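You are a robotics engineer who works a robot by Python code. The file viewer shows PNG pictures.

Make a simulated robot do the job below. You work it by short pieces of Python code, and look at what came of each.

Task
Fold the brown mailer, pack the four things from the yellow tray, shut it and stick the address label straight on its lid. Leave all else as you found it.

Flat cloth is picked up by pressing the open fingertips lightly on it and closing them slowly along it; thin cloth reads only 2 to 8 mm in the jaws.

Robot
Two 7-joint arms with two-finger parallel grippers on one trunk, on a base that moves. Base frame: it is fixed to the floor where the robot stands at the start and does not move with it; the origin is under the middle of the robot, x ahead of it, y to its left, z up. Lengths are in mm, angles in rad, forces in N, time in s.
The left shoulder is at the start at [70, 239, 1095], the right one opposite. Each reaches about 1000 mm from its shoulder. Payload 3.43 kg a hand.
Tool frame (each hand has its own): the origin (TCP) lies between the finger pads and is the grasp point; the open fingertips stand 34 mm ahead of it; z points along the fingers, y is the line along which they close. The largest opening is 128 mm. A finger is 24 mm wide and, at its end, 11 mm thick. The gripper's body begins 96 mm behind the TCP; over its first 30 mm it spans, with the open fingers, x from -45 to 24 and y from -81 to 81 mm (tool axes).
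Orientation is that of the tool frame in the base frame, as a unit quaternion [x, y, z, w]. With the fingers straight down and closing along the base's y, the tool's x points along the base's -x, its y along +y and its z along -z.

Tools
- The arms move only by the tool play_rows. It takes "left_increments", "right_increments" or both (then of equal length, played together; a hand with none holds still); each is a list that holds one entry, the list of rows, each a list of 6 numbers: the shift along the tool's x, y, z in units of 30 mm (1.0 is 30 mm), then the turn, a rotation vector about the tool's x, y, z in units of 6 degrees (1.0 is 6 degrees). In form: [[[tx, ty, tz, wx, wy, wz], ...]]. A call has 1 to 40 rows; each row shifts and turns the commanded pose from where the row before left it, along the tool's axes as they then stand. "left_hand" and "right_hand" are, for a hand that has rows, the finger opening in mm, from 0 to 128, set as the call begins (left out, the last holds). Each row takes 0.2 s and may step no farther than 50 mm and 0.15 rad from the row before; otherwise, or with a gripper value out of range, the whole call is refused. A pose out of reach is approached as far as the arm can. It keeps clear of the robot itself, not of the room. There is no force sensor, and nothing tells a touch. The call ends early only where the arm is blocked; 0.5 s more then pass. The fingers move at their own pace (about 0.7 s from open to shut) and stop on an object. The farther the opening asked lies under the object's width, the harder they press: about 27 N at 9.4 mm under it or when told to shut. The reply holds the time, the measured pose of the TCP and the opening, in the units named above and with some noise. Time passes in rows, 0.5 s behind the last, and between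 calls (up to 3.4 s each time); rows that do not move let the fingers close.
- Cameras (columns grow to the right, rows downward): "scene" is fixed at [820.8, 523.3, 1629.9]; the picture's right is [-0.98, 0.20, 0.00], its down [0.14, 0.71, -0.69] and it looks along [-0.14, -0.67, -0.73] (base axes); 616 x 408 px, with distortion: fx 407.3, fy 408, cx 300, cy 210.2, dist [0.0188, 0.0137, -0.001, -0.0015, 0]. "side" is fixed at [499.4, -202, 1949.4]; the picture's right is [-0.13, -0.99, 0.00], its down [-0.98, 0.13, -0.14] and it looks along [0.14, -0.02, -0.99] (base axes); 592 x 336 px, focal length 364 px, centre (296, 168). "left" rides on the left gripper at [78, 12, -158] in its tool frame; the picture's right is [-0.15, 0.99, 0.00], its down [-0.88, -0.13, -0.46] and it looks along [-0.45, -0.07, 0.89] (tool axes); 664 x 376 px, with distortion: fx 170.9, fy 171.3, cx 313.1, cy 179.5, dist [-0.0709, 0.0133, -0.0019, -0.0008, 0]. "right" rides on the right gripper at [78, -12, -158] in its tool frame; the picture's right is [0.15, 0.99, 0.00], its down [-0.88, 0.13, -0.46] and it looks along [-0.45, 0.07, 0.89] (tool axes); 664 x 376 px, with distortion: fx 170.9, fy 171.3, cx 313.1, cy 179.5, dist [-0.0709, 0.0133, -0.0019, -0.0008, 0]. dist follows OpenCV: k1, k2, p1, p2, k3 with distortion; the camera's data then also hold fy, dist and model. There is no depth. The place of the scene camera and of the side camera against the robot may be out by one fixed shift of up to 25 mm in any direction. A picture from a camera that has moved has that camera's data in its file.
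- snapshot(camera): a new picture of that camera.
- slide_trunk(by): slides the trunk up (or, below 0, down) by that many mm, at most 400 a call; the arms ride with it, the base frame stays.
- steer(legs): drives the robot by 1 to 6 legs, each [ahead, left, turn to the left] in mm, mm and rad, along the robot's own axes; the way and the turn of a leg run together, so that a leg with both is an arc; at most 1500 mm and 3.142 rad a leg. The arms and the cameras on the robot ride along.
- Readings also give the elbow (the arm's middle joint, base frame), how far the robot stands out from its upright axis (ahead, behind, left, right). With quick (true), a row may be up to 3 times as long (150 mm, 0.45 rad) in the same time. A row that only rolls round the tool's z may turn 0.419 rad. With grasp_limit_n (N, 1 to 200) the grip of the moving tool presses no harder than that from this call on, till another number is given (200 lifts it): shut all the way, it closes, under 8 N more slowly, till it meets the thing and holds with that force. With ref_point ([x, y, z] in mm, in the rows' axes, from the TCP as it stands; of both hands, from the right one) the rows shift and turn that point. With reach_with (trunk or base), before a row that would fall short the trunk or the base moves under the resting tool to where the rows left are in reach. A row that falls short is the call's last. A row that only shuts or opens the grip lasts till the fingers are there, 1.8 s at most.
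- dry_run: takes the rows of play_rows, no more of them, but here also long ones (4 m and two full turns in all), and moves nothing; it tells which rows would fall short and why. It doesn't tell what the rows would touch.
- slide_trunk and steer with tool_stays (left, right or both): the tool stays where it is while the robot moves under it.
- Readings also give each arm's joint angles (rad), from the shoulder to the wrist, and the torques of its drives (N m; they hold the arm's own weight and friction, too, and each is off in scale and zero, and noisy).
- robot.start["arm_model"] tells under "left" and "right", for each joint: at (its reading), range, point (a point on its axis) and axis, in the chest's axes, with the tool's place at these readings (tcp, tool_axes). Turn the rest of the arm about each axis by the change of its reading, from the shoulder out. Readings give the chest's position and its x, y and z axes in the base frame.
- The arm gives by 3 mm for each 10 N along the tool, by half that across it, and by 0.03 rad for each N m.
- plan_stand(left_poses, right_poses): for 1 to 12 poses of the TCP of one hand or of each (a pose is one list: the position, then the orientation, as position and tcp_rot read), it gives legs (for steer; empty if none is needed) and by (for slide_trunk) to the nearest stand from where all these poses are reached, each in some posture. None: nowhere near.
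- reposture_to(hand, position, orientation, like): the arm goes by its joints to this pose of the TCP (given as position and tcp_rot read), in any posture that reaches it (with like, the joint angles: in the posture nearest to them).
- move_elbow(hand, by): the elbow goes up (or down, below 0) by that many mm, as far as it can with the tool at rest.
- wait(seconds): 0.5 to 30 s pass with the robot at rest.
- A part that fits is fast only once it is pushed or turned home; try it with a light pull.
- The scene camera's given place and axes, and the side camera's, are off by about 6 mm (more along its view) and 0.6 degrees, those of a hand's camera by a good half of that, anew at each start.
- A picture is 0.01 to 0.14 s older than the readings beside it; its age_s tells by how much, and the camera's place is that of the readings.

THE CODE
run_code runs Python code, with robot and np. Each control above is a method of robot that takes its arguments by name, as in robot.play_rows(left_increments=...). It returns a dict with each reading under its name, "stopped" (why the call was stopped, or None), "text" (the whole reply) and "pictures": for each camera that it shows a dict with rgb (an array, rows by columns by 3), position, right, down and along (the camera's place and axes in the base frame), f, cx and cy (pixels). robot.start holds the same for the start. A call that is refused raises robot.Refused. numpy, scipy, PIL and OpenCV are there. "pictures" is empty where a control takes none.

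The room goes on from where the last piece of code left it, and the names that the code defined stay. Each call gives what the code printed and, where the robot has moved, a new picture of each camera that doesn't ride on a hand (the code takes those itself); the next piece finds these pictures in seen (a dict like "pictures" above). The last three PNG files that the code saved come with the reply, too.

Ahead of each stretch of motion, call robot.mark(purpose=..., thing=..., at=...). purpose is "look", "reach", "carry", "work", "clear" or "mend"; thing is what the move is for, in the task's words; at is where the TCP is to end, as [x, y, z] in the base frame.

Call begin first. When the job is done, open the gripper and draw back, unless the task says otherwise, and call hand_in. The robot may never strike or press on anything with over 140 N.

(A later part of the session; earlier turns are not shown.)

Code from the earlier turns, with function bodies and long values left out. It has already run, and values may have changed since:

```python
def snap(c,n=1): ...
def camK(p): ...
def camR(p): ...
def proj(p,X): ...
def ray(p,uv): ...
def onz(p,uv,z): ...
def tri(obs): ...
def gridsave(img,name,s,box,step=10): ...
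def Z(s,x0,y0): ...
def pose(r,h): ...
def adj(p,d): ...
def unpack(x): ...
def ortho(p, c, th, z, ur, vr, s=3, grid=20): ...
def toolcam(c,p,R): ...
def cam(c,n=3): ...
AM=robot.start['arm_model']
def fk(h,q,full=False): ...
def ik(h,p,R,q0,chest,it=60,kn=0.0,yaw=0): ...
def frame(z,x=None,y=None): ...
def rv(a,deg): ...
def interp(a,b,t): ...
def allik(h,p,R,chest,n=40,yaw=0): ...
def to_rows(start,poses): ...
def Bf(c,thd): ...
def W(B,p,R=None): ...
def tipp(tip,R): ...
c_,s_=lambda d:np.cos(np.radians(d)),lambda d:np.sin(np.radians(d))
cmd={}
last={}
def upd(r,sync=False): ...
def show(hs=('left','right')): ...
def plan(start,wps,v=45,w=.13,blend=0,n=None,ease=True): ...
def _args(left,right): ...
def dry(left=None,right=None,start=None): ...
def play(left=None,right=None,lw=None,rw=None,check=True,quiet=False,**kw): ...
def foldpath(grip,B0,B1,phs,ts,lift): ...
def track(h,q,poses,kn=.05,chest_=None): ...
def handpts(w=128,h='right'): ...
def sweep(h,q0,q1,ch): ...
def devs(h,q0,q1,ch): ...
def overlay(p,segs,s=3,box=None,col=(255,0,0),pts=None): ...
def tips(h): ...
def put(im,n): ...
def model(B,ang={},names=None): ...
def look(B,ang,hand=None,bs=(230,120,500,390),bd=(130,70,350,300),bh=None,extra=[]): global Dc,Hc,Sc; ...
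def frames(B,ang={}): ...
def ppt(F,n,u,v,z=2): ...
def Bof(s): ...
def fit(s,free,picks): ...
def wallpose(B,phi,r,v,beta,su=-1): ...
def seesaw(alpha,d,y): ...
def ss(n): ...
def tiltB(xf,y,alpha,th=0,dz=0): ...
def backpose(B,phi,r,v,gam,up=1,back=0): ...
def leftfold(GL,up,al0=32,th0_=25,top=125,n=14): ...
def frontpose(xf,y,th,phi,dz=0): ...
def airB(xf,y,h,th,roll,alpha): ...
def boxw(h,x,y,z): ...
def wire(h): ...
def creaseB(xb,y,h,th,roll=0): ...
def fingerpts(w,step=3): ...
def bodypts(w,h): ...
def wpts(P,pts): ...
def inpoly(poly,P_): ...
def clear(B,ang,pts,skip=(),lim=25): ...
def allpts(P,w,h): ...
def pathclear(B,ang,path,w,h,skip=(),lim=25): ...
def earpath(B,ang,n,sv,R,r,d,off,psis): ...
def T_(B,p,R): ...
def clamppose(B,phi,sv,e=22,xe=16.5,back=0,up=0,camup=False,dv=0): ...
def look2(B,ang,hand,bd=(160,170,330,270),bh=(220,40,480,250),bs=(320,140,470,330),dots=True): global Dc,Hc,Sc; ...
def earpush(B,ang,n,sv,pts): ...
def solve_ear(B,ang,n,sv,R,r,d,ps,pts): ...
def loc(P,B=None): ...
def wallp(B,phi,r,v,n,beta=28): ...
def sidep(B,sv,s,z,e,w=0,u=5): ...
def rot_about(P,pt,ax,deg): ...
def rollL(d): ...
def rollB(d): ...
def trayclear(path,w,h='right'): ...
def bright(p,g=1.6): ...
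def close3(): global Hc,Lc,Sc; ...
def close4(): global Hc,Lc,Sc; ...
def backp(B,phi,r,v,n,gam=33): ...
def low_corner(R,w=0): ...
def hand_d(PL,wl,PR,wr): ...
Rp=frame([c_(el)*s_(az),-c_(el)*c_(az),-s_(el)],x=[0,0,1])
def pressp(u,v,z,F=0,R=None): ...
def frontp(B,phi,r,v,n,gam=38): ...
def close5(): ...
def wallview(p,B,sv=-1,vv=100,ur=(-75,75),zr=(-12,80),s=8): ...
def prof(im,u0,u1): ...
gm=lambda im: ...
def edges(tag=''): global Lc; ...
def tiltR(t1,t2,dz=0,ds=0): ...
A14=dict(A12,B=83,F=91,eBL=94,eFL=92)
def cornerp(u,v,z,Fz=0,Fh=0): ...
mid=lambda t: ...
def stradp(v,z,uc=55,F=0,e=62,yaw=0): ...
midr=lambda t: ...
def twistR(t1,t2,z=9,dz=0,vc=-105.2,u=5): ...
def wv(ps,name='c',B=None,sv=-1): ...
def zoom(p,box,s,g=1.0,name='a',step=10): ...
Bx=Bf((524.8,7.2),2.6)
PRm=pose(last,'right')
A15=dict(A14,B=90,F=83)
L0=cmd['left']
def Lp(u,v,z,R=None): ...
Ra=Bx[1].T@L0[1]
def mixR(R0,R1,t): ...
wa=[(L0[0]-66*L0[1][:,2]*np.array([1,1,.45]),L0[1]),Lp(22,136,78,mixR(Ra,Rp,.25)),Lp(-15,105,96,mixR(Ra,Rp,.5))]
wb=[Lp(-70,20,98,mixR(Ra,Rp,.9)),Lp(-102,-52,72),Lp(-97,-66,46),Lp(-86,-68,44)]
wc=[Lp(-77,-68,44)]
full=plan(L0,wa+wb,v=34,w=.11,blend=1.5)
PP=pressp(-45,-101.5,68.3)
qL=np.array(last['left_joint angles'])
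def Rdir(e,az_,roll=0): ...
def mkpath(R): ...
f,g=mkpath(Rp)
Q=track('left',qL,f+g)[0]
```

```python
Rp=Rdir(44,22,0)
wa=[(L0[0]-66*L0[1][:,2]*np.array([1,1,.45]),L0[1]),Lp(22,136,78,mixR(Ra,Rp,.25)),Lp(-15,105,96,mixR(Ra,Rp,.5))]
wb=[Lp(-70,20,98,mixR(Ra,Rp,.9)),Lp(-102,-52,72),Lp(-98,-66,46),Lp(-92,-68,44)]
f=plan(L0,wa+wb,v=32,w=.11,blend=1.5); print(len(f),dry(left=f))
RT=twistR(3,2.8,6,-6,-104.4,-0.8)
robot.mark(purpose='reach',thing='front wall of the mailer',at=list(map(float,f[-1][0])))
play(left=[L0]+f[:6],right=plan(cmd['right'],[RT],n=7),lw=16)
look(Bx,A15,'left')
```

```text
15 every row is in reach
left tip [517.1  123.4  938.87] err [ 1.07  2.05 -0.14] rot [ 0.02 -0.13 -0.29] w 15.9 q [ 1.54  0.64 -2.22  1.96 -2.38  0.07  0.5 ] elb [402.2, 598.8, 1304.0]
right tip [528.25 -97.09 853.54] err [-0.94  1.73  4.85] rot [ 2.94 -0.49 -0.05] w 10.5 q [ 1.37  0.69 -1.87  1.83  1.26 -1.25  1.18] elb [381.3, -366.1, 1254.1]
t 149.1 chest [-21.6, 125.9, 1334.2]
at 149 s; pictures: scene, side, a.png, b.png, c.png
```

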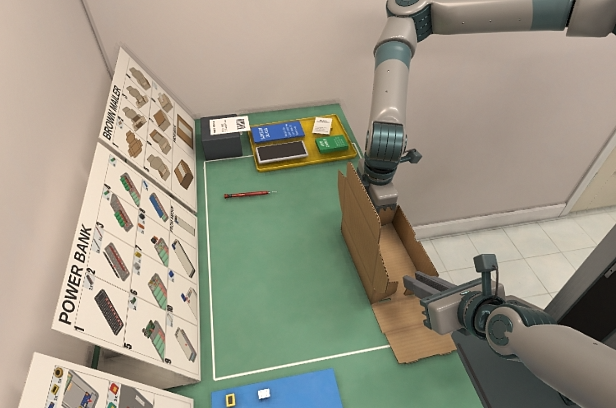

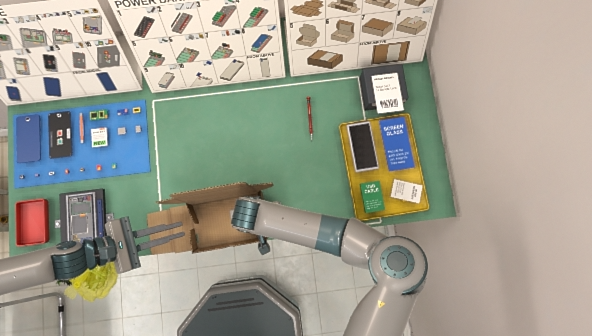

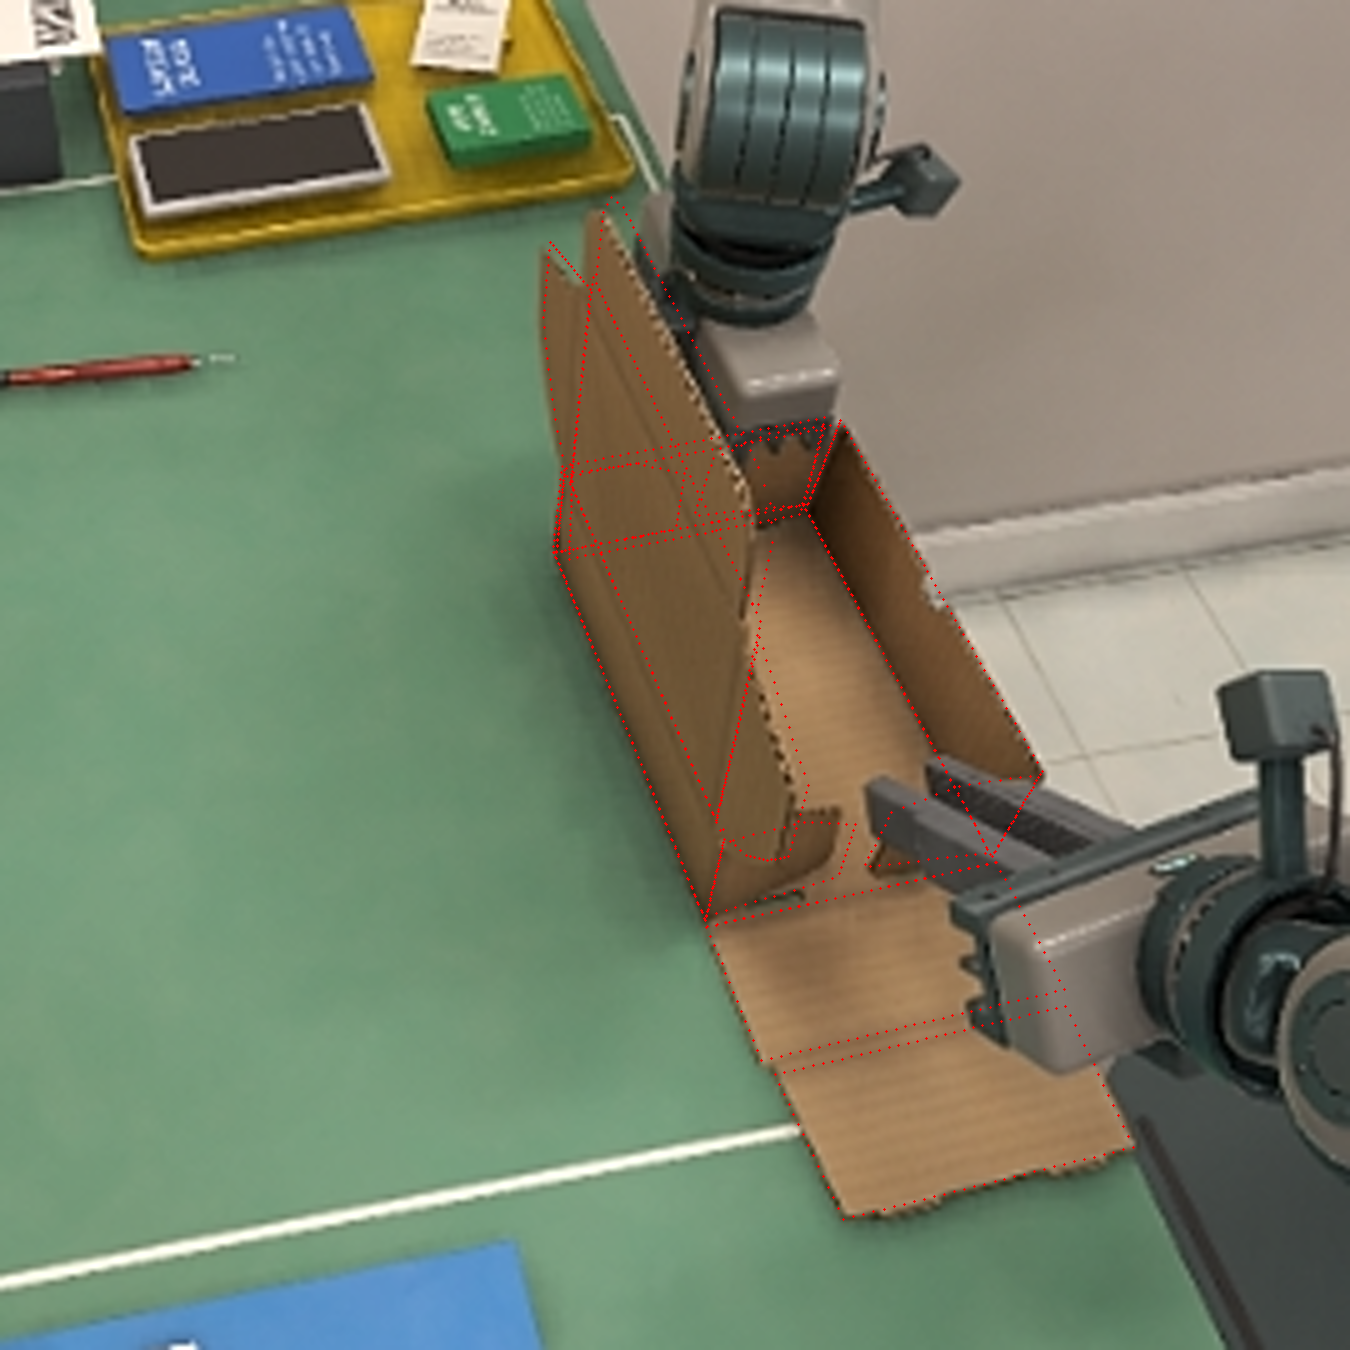

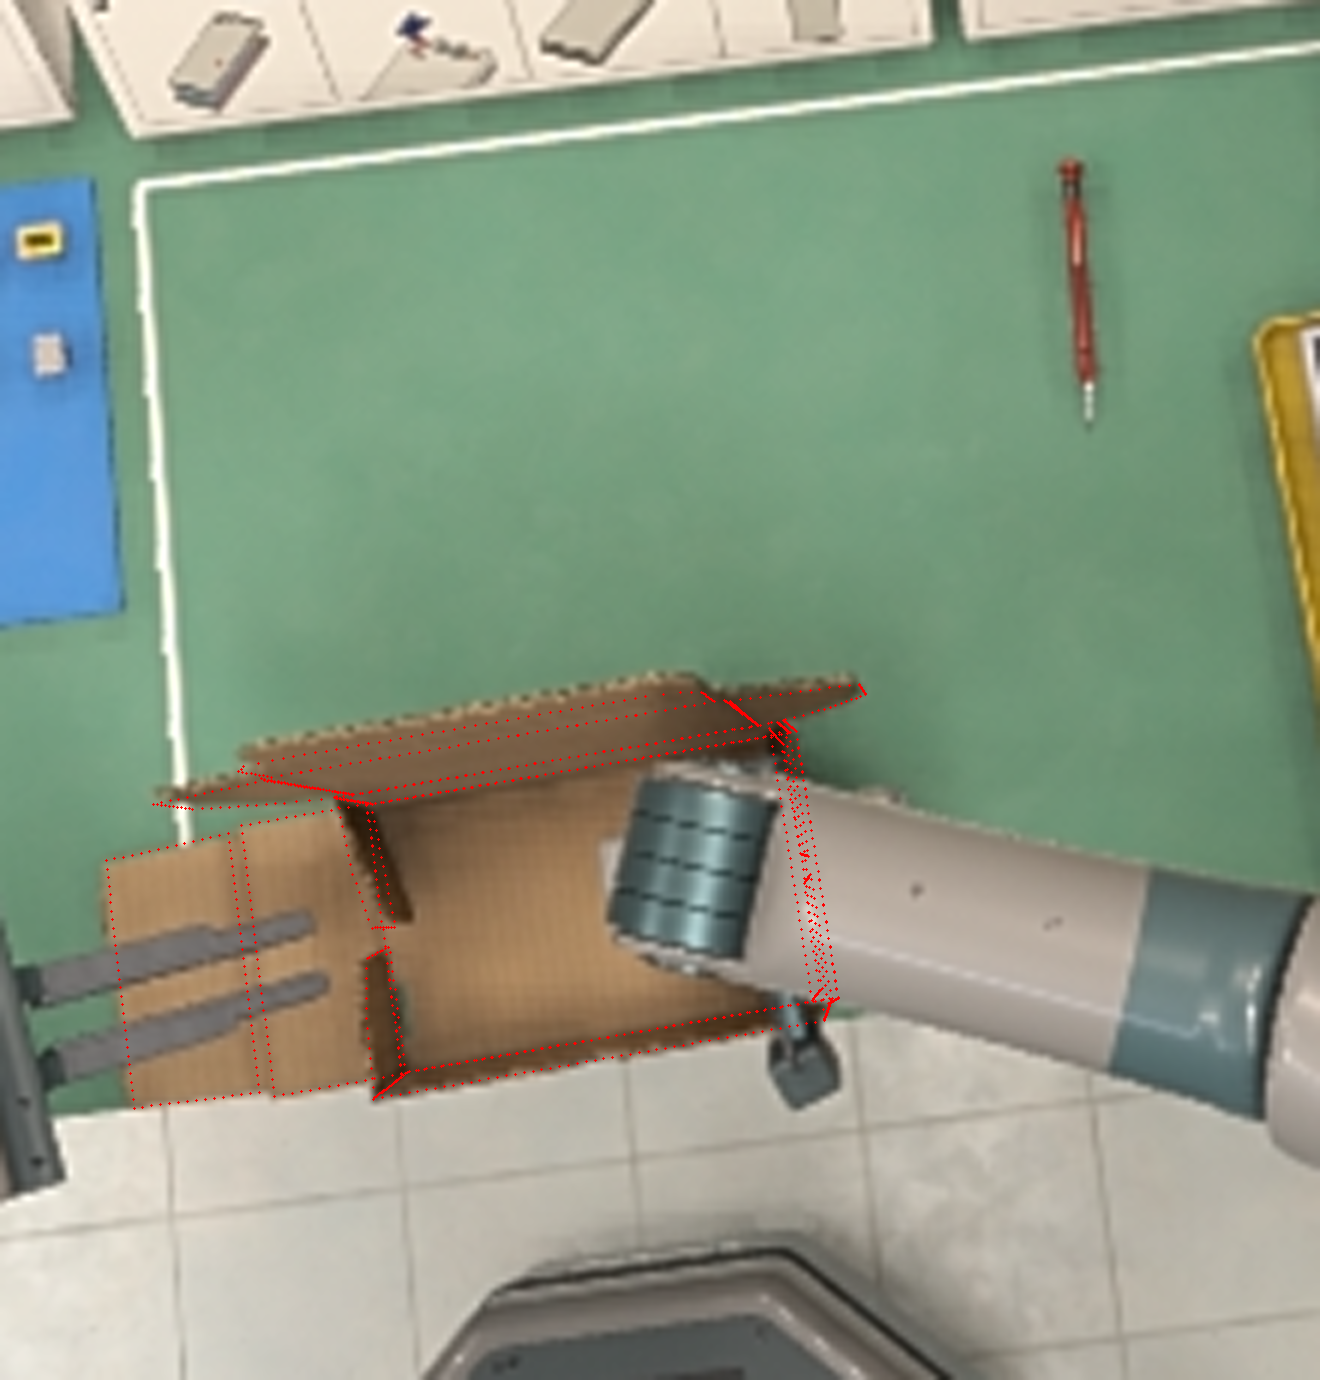

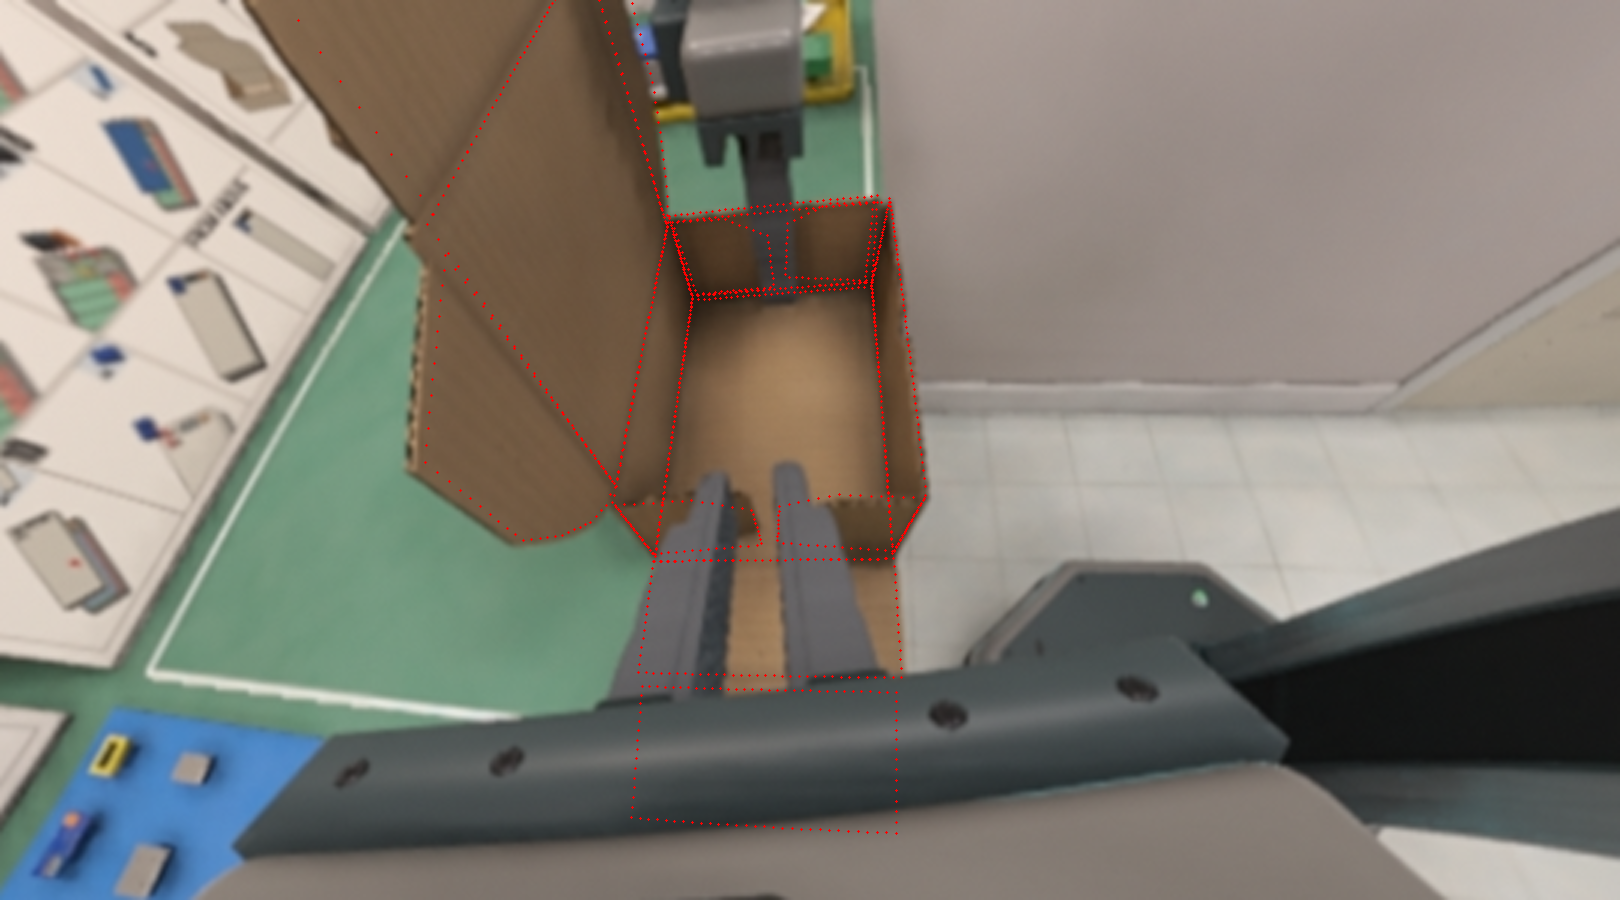

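```python
p1=f[6:]+plan(f[-1],[Lp(-77.5,-68,44)],v=5,ease=False)
robot.mark(purpose='work',thing='front wall of the mailer',at=list(map(float,p1[-1][0])))
play(left=p1,lw=0); show(['right'])
look(Bx,dict(A15,F=90),'left',bh=(200,20,450,230))
```

```text
left tip [444.96 -65.44 893.4 ] err [-5.08 -1.09  0.78] rot [ 0.07  0.29 -0.77] w 0.1 q [ 1.09  0.26 -1.79  1.99 -2.73  0.88  0.9 ] elb [411.8, 442.9, 1131.4]
t 152.0 chest [-23.5, 124.3, 1333.5]
right tip [531.11 -97.79 853.24] err [2.06 1.03 4.55] rot [ 2.94 -0.26  0.06] w 10.4 q [ 1.37  0.69 -1.87  1.82  1.26 -1.25  1.17] elb [385.1, -362.9, 1252.0]
t 152.0 chest [-23.5, 124.3, 1333.5]
at 152 s; pictures: scene, side, a.png, b.png, c.png
```

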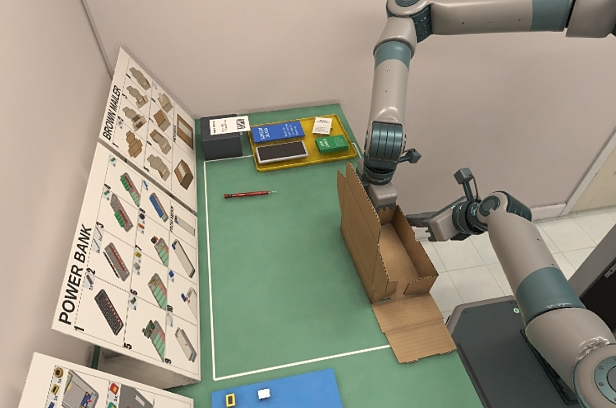

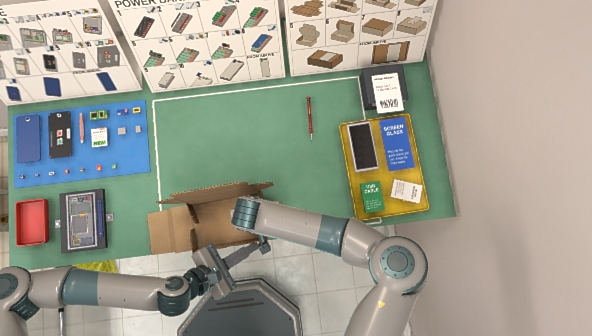

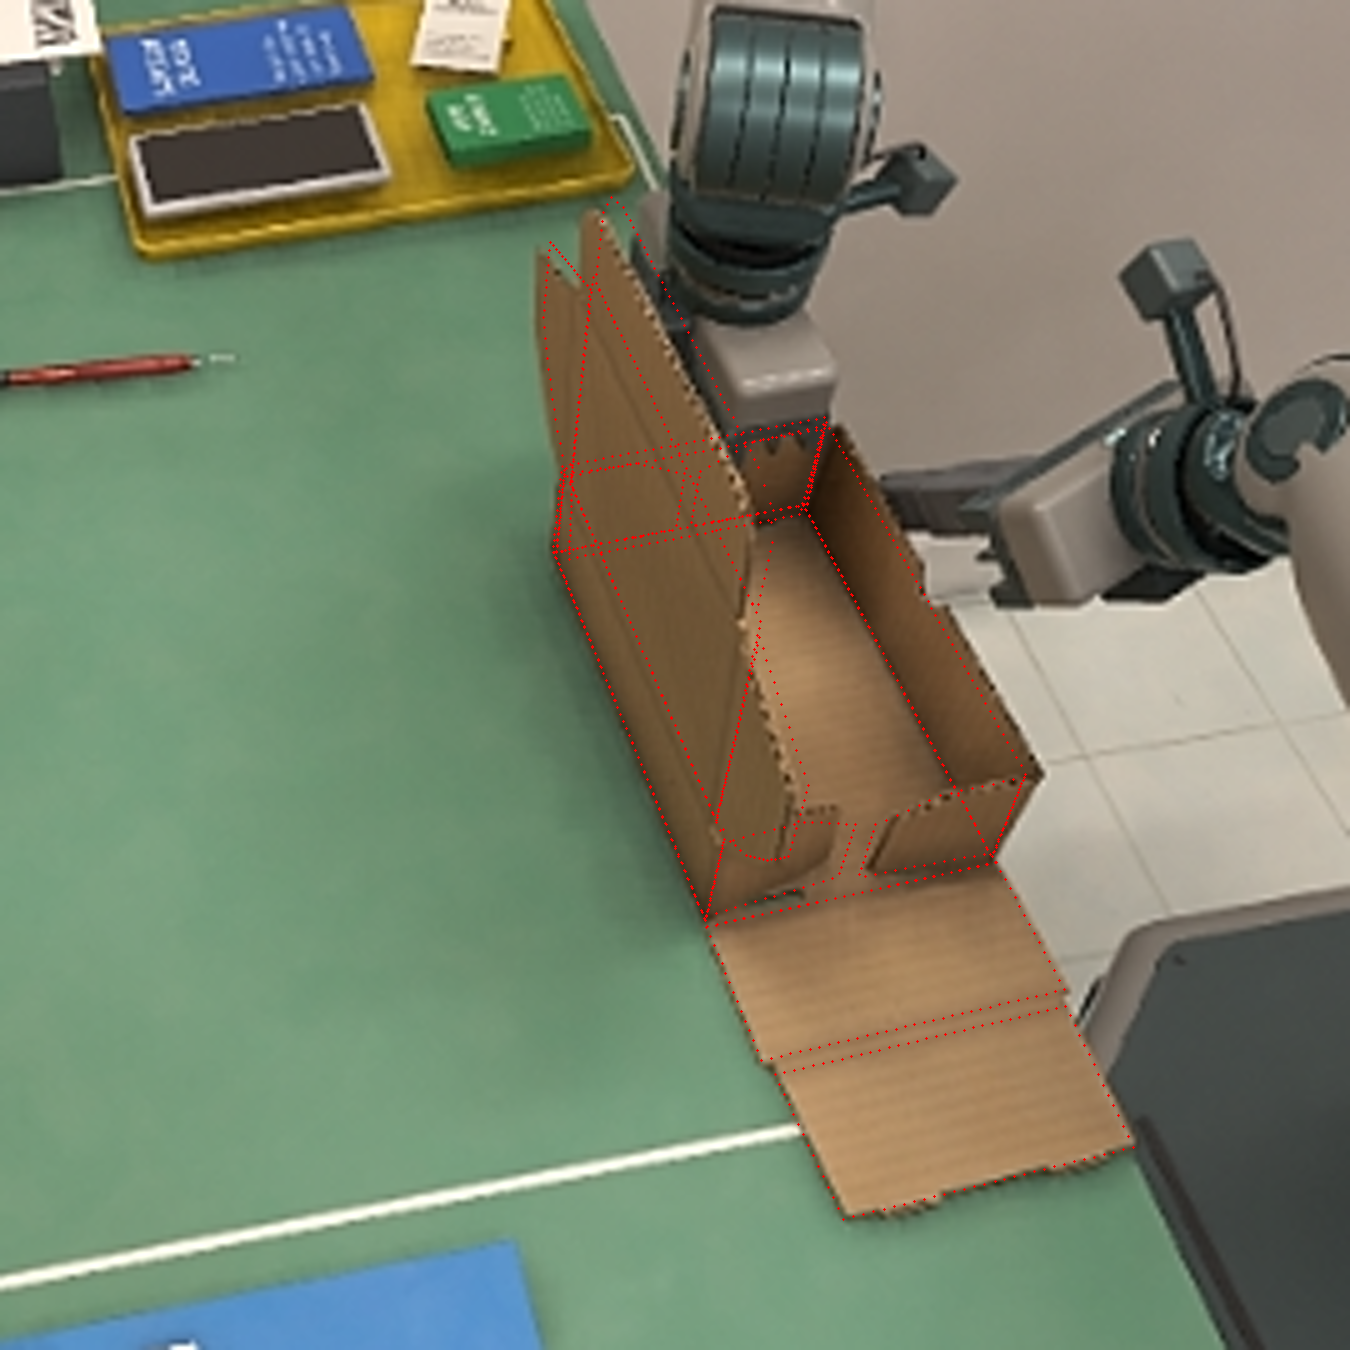

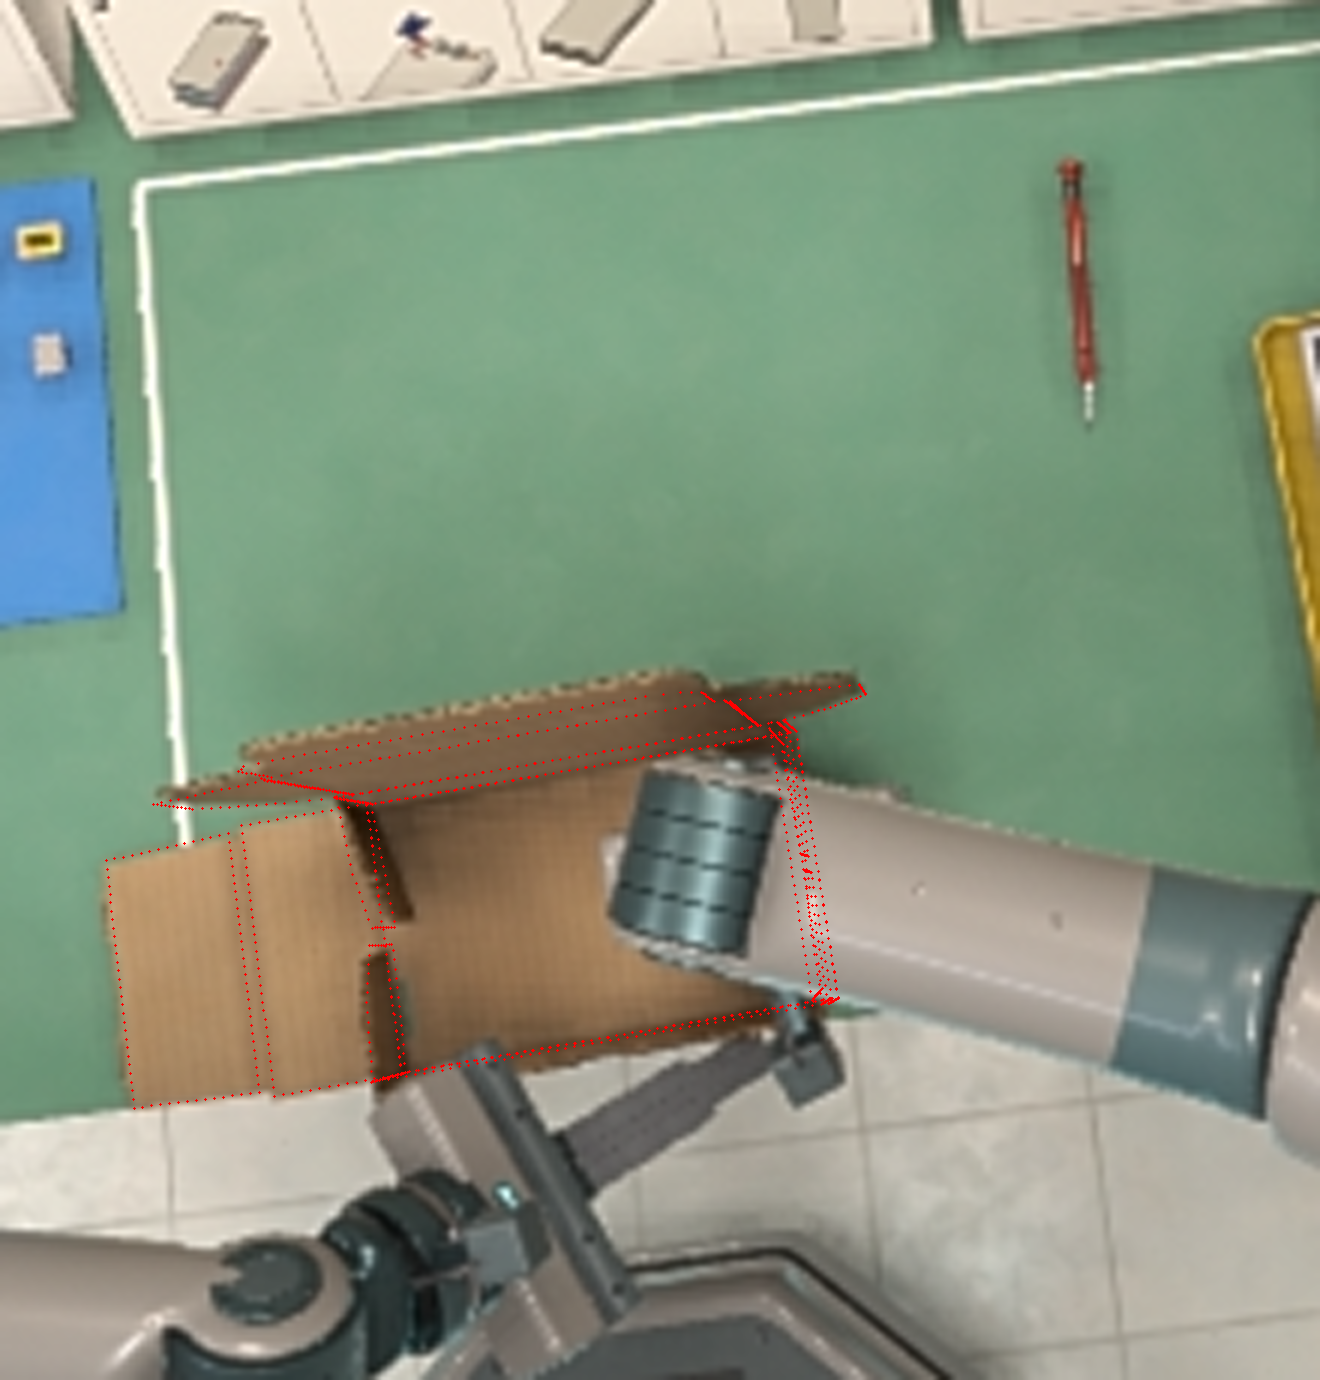

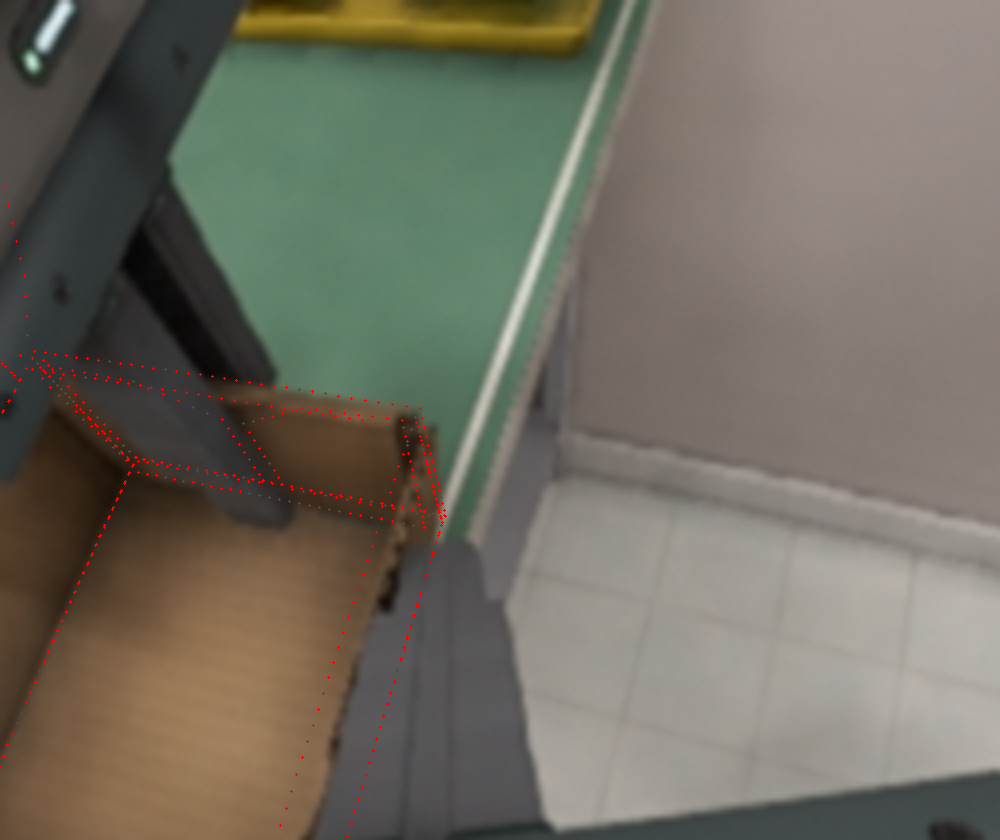

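```python
robot.mark(purpose='work',thing='front wall of the mailer',at=list(map(float,cmd['left'][0])))
play(left=[cmd['left']]*3,right=plan(cmd['right'],[twistR(2.5,1.2,6,-7,-104.4,-0.8)],n=3),rw=0,grasp_limit_n=10)
look(Bx,dict(A15,F=90),'right',bh=(250,60,500,260))
```

```text
left tip [446.72 -65.36 892.59] err [-3.48 -1.09 -0.02] rot [ 0.18  0.15 -0.52] w 0.1 q [ 1.09  0.26 -1.79  1.98 -2.74  0.88  0.9 ] elb [414.6, 445.3, 1134.1]
right tip [531.24 -98.15 853.14] err [2.06 0.53 5.43] rot [ 1.08 -0.58  0.06] w 10.7 q [ 1.37  0.69 -1.87  1.83  1.26 -1.25  1.17] elb [382.4, -364.4, 1254.3]
t 152.8 chest [-23.5, 124.3, 1333.6]
at 153 s; pictures: scene, side, a.png, b.png, c.png
```

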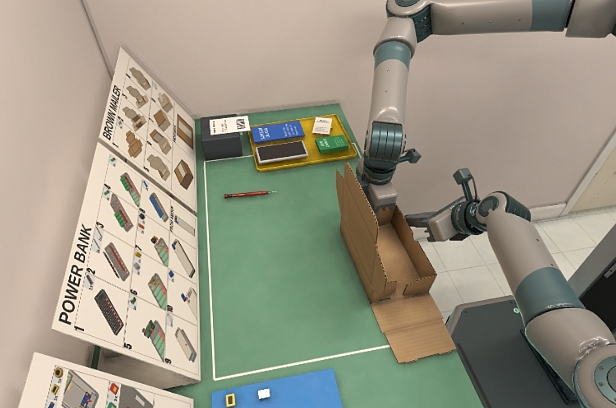

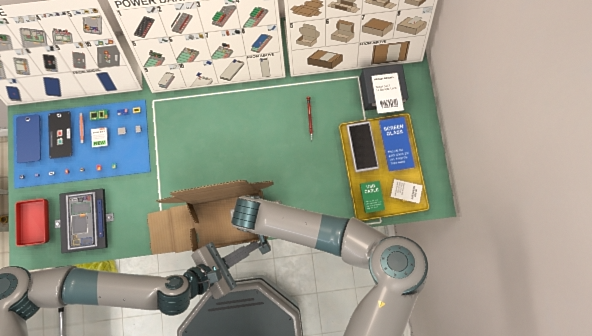

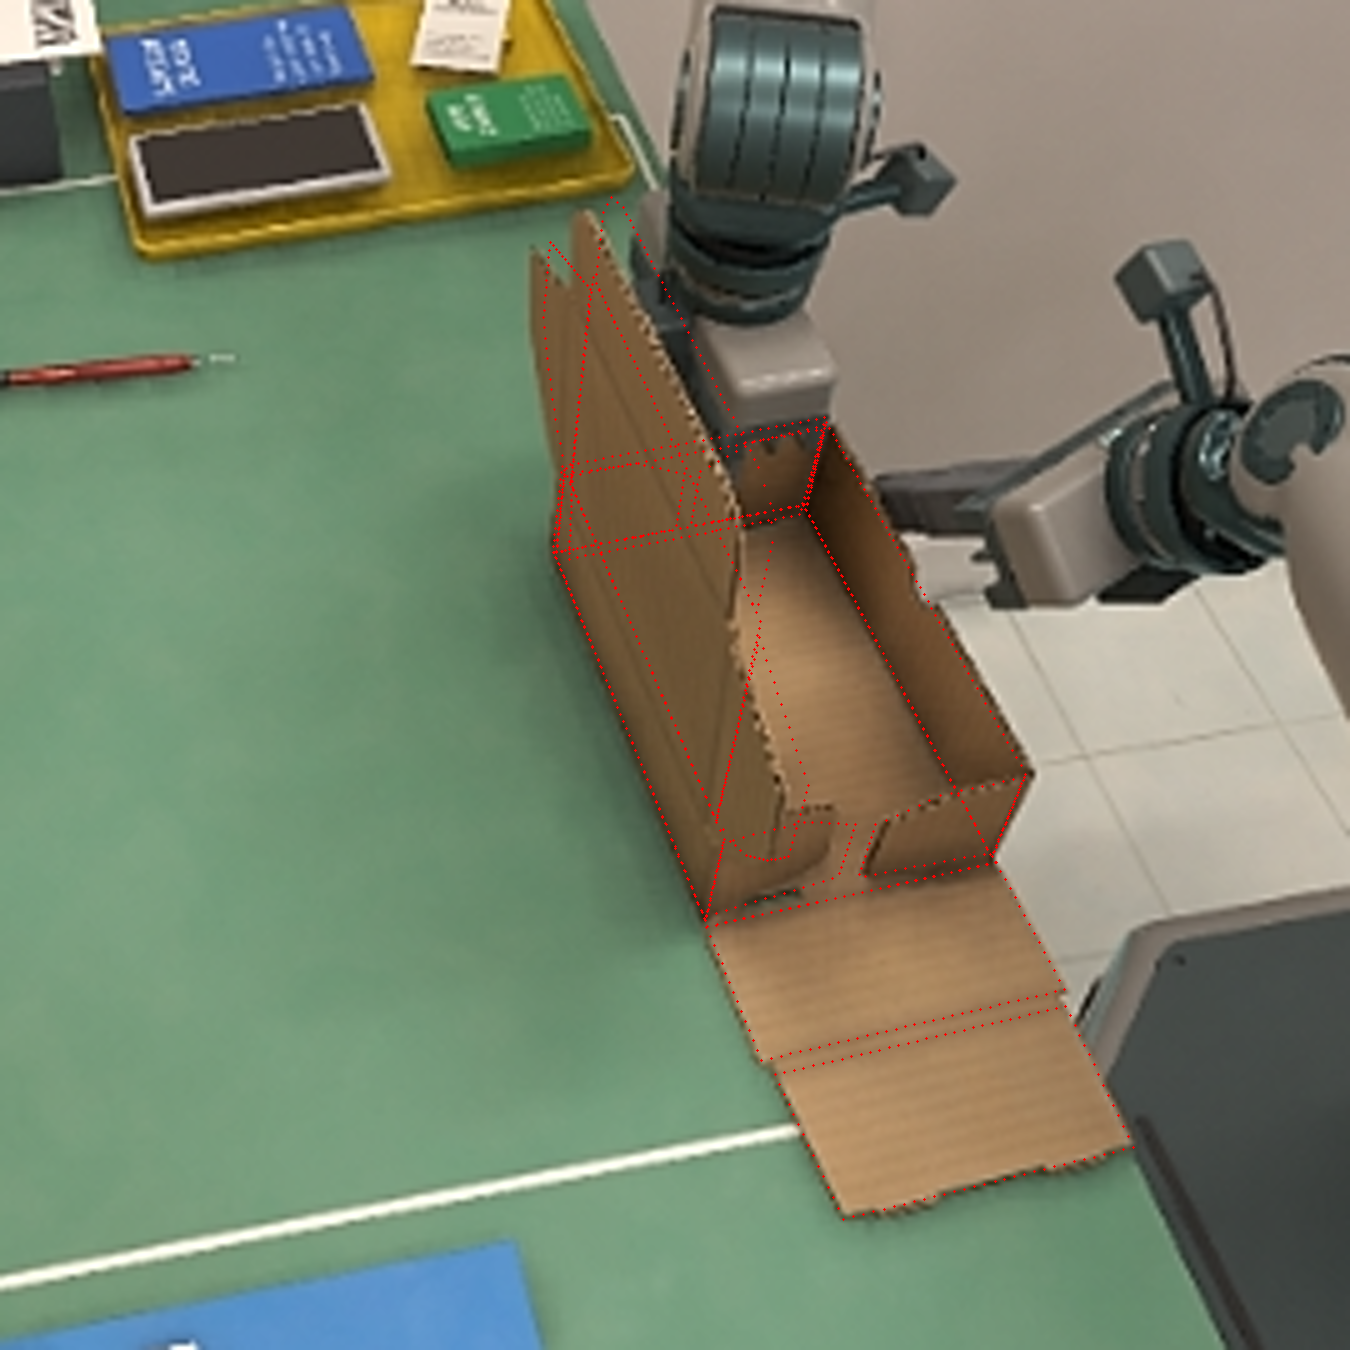

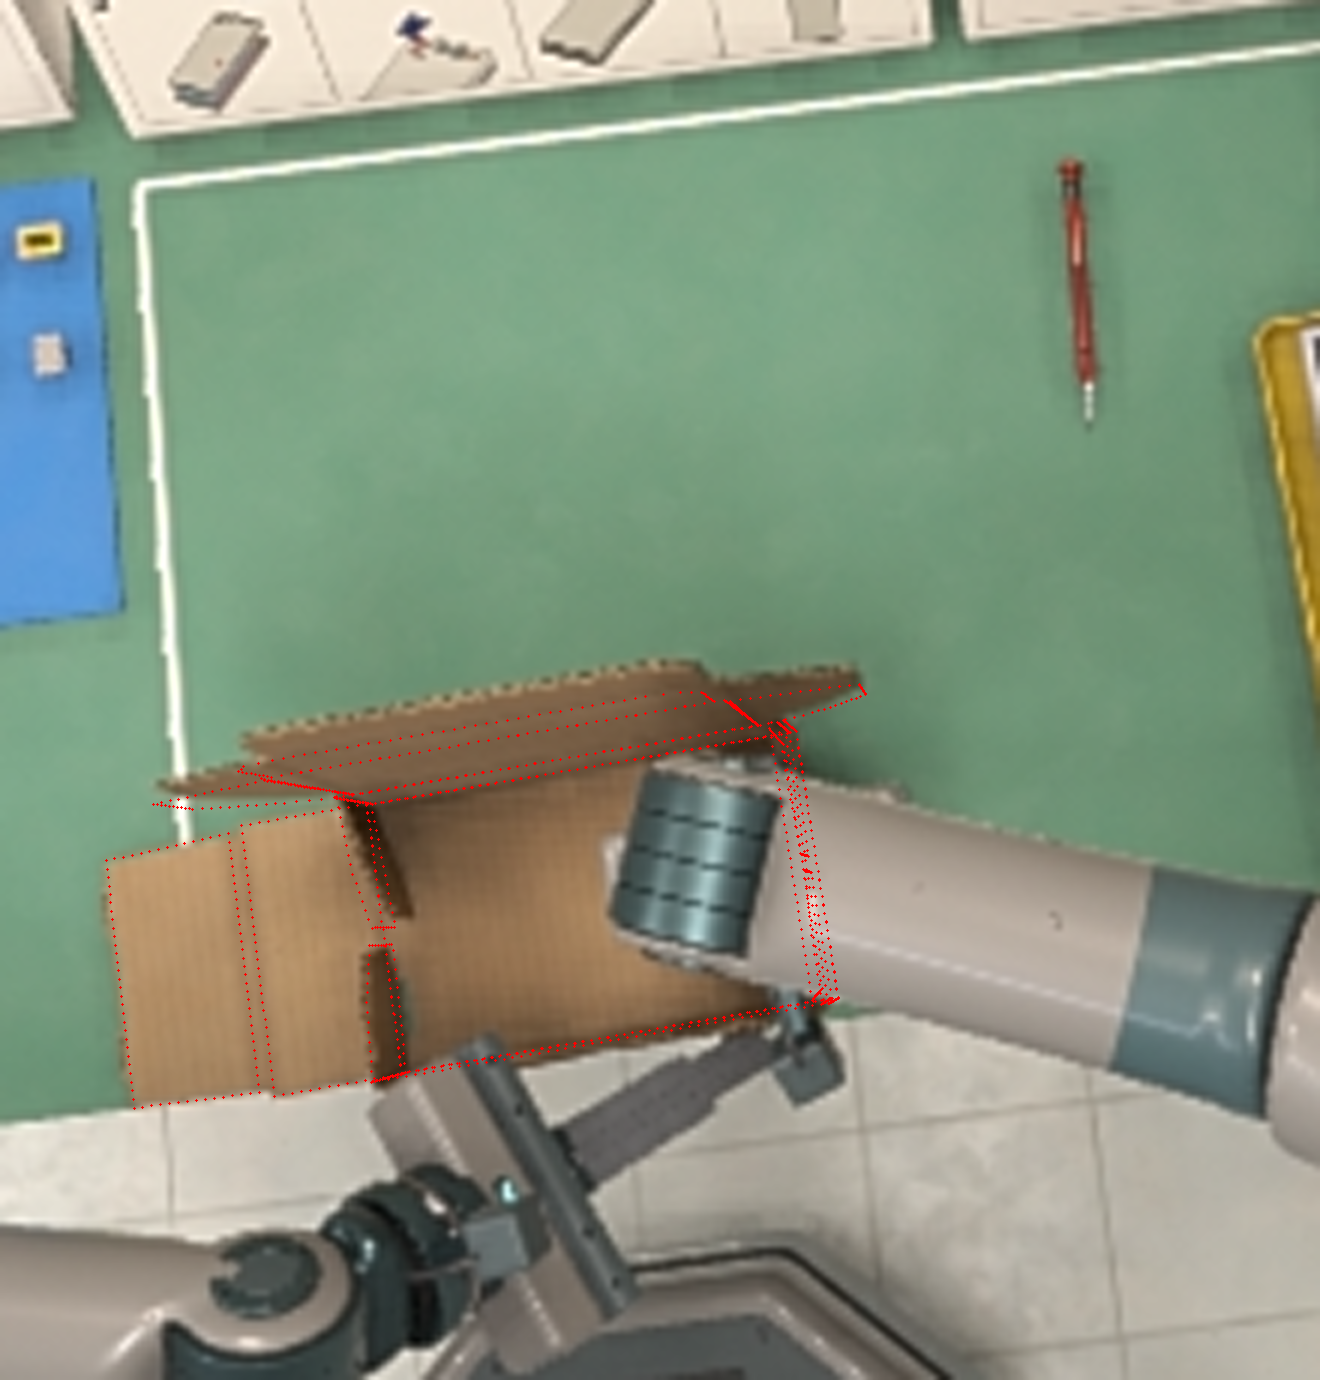

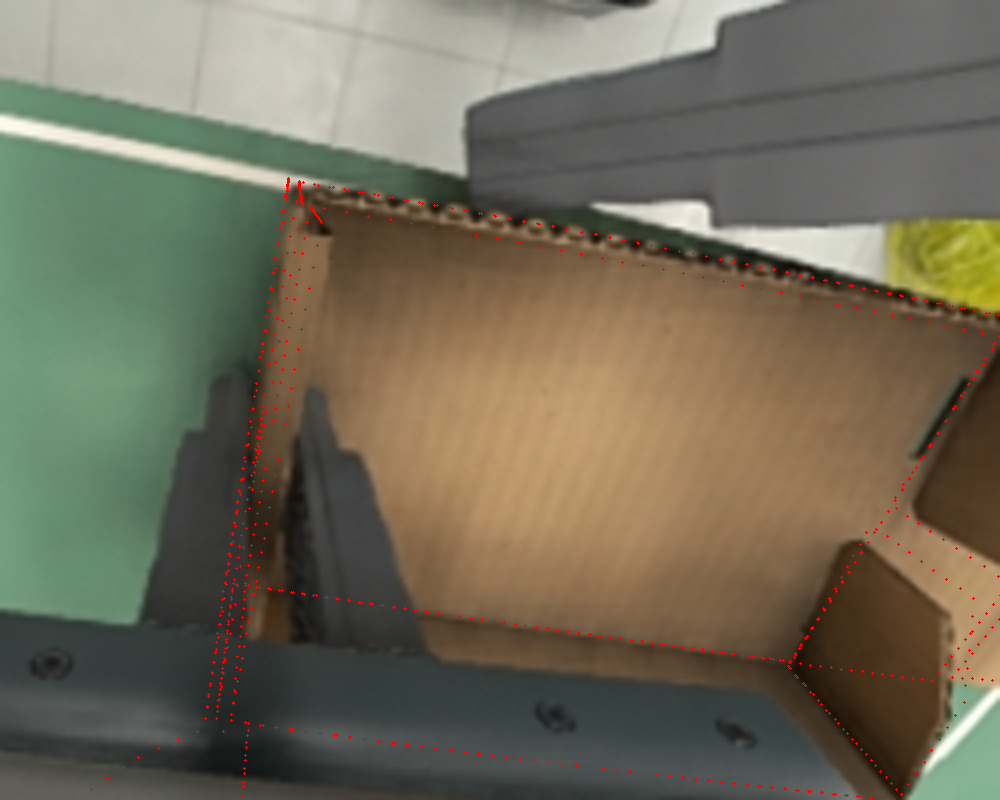

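```python
Bx=Bf((526,7.2),2.8)
A15=dict(A14,B=87.5,F=88,eBL=100)
p2=plan(cmd['left'],[Lp(-88,-69,52),Lp(-87,-74,82),pressp(-62,-93,80),pressp(-45,-101,76),pressp(-45,-101,70)],v=16,blend=1)
print([clear(Bx,A15,allpts(p,0,'left'),lim=8) for p in p2]); print(min(hand_d(p,0,pose(last,'right'),10.7)[0] for p in p2))
robot.mark(purpose='work',thing='top of the right inner wall',at=list(map(float,pressp(-45,-101,66)[0])))
play(right=[twistR(2.5,1.9,6,-6,-104.4,-0.8)],rw=0,grasp_limit_n=17,quiet=True)
play(left=p2); Hp0=cam('left',8); Rp0=cam('right',8)
zs_=[]
for F in (12,30):
    play(left=plan(cmd['left'],[pressp(-45,-101,67.5,F)],n=2,ease=False),quiet=True); zs_.append((F,loc(pose(last,'left'))-np.round(12*Rp[:,0],1)))
print(zs_); show()
Hp1=cam('left',8); Rp1=cam('right',8)
put(np.hstack([zoom(Hp0,(230,80,380,200),5,1.8,None),zoom(Hp1,(230,80,380,200),5,1.8,None)]),'a')
put(np.hstack([zoom(Rp0,(290,80,390,200),7,1.5,None),zoom(Rp1,(290,80,390,200),7,1.5,None)]),'b')
```

```text
[{'F': 0.8}, {'F': 5.3}, {}, {}, {}, {}, {}, {}, {'oR': 6.4, 'iR': 5.4}]
15.6
left tip [ 488.78 -101.32  927.78] err [-0.63  2.04  0.55] rot [ 0.3  -0.07 -0.27] w 0.1 q [ 1.18  0.18 -1.75  1.87 -2.6   0.86  0.86] elb [437.9, 408.3, 1167.1]
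t 156.4 chest [-21.6, 124.3, 1334.0]
[(12, array([-44.6, -98.8,  68.6])), (30, array([-44.5, -98.9,  68.4]))]
left tip [ 489.9  -101.27  925.66] err [-0.57  4.29  7.41] rot [-0.04 -0.34 -0.26] w 0.1 q [ 1.18  0.17 -1.76  1.87 -2.61  0.84  0.87] elb [433.8, 408.8, 1169.3]
right tip [531.14 -98.16 853.04] err [0.6  0.51 4.33] rot [ 1.77 -0.2  -0.27] w 10.6 q [ 1.36  0.69 -1.87  1.82  1.27 -1.24  1.16] elb [382.8, -363.9, 1252.8]
t 157.6 chest [-24.0, 125.6, 1335.3]
at 158 s; pictures: scene, side, a.png, b.png
```

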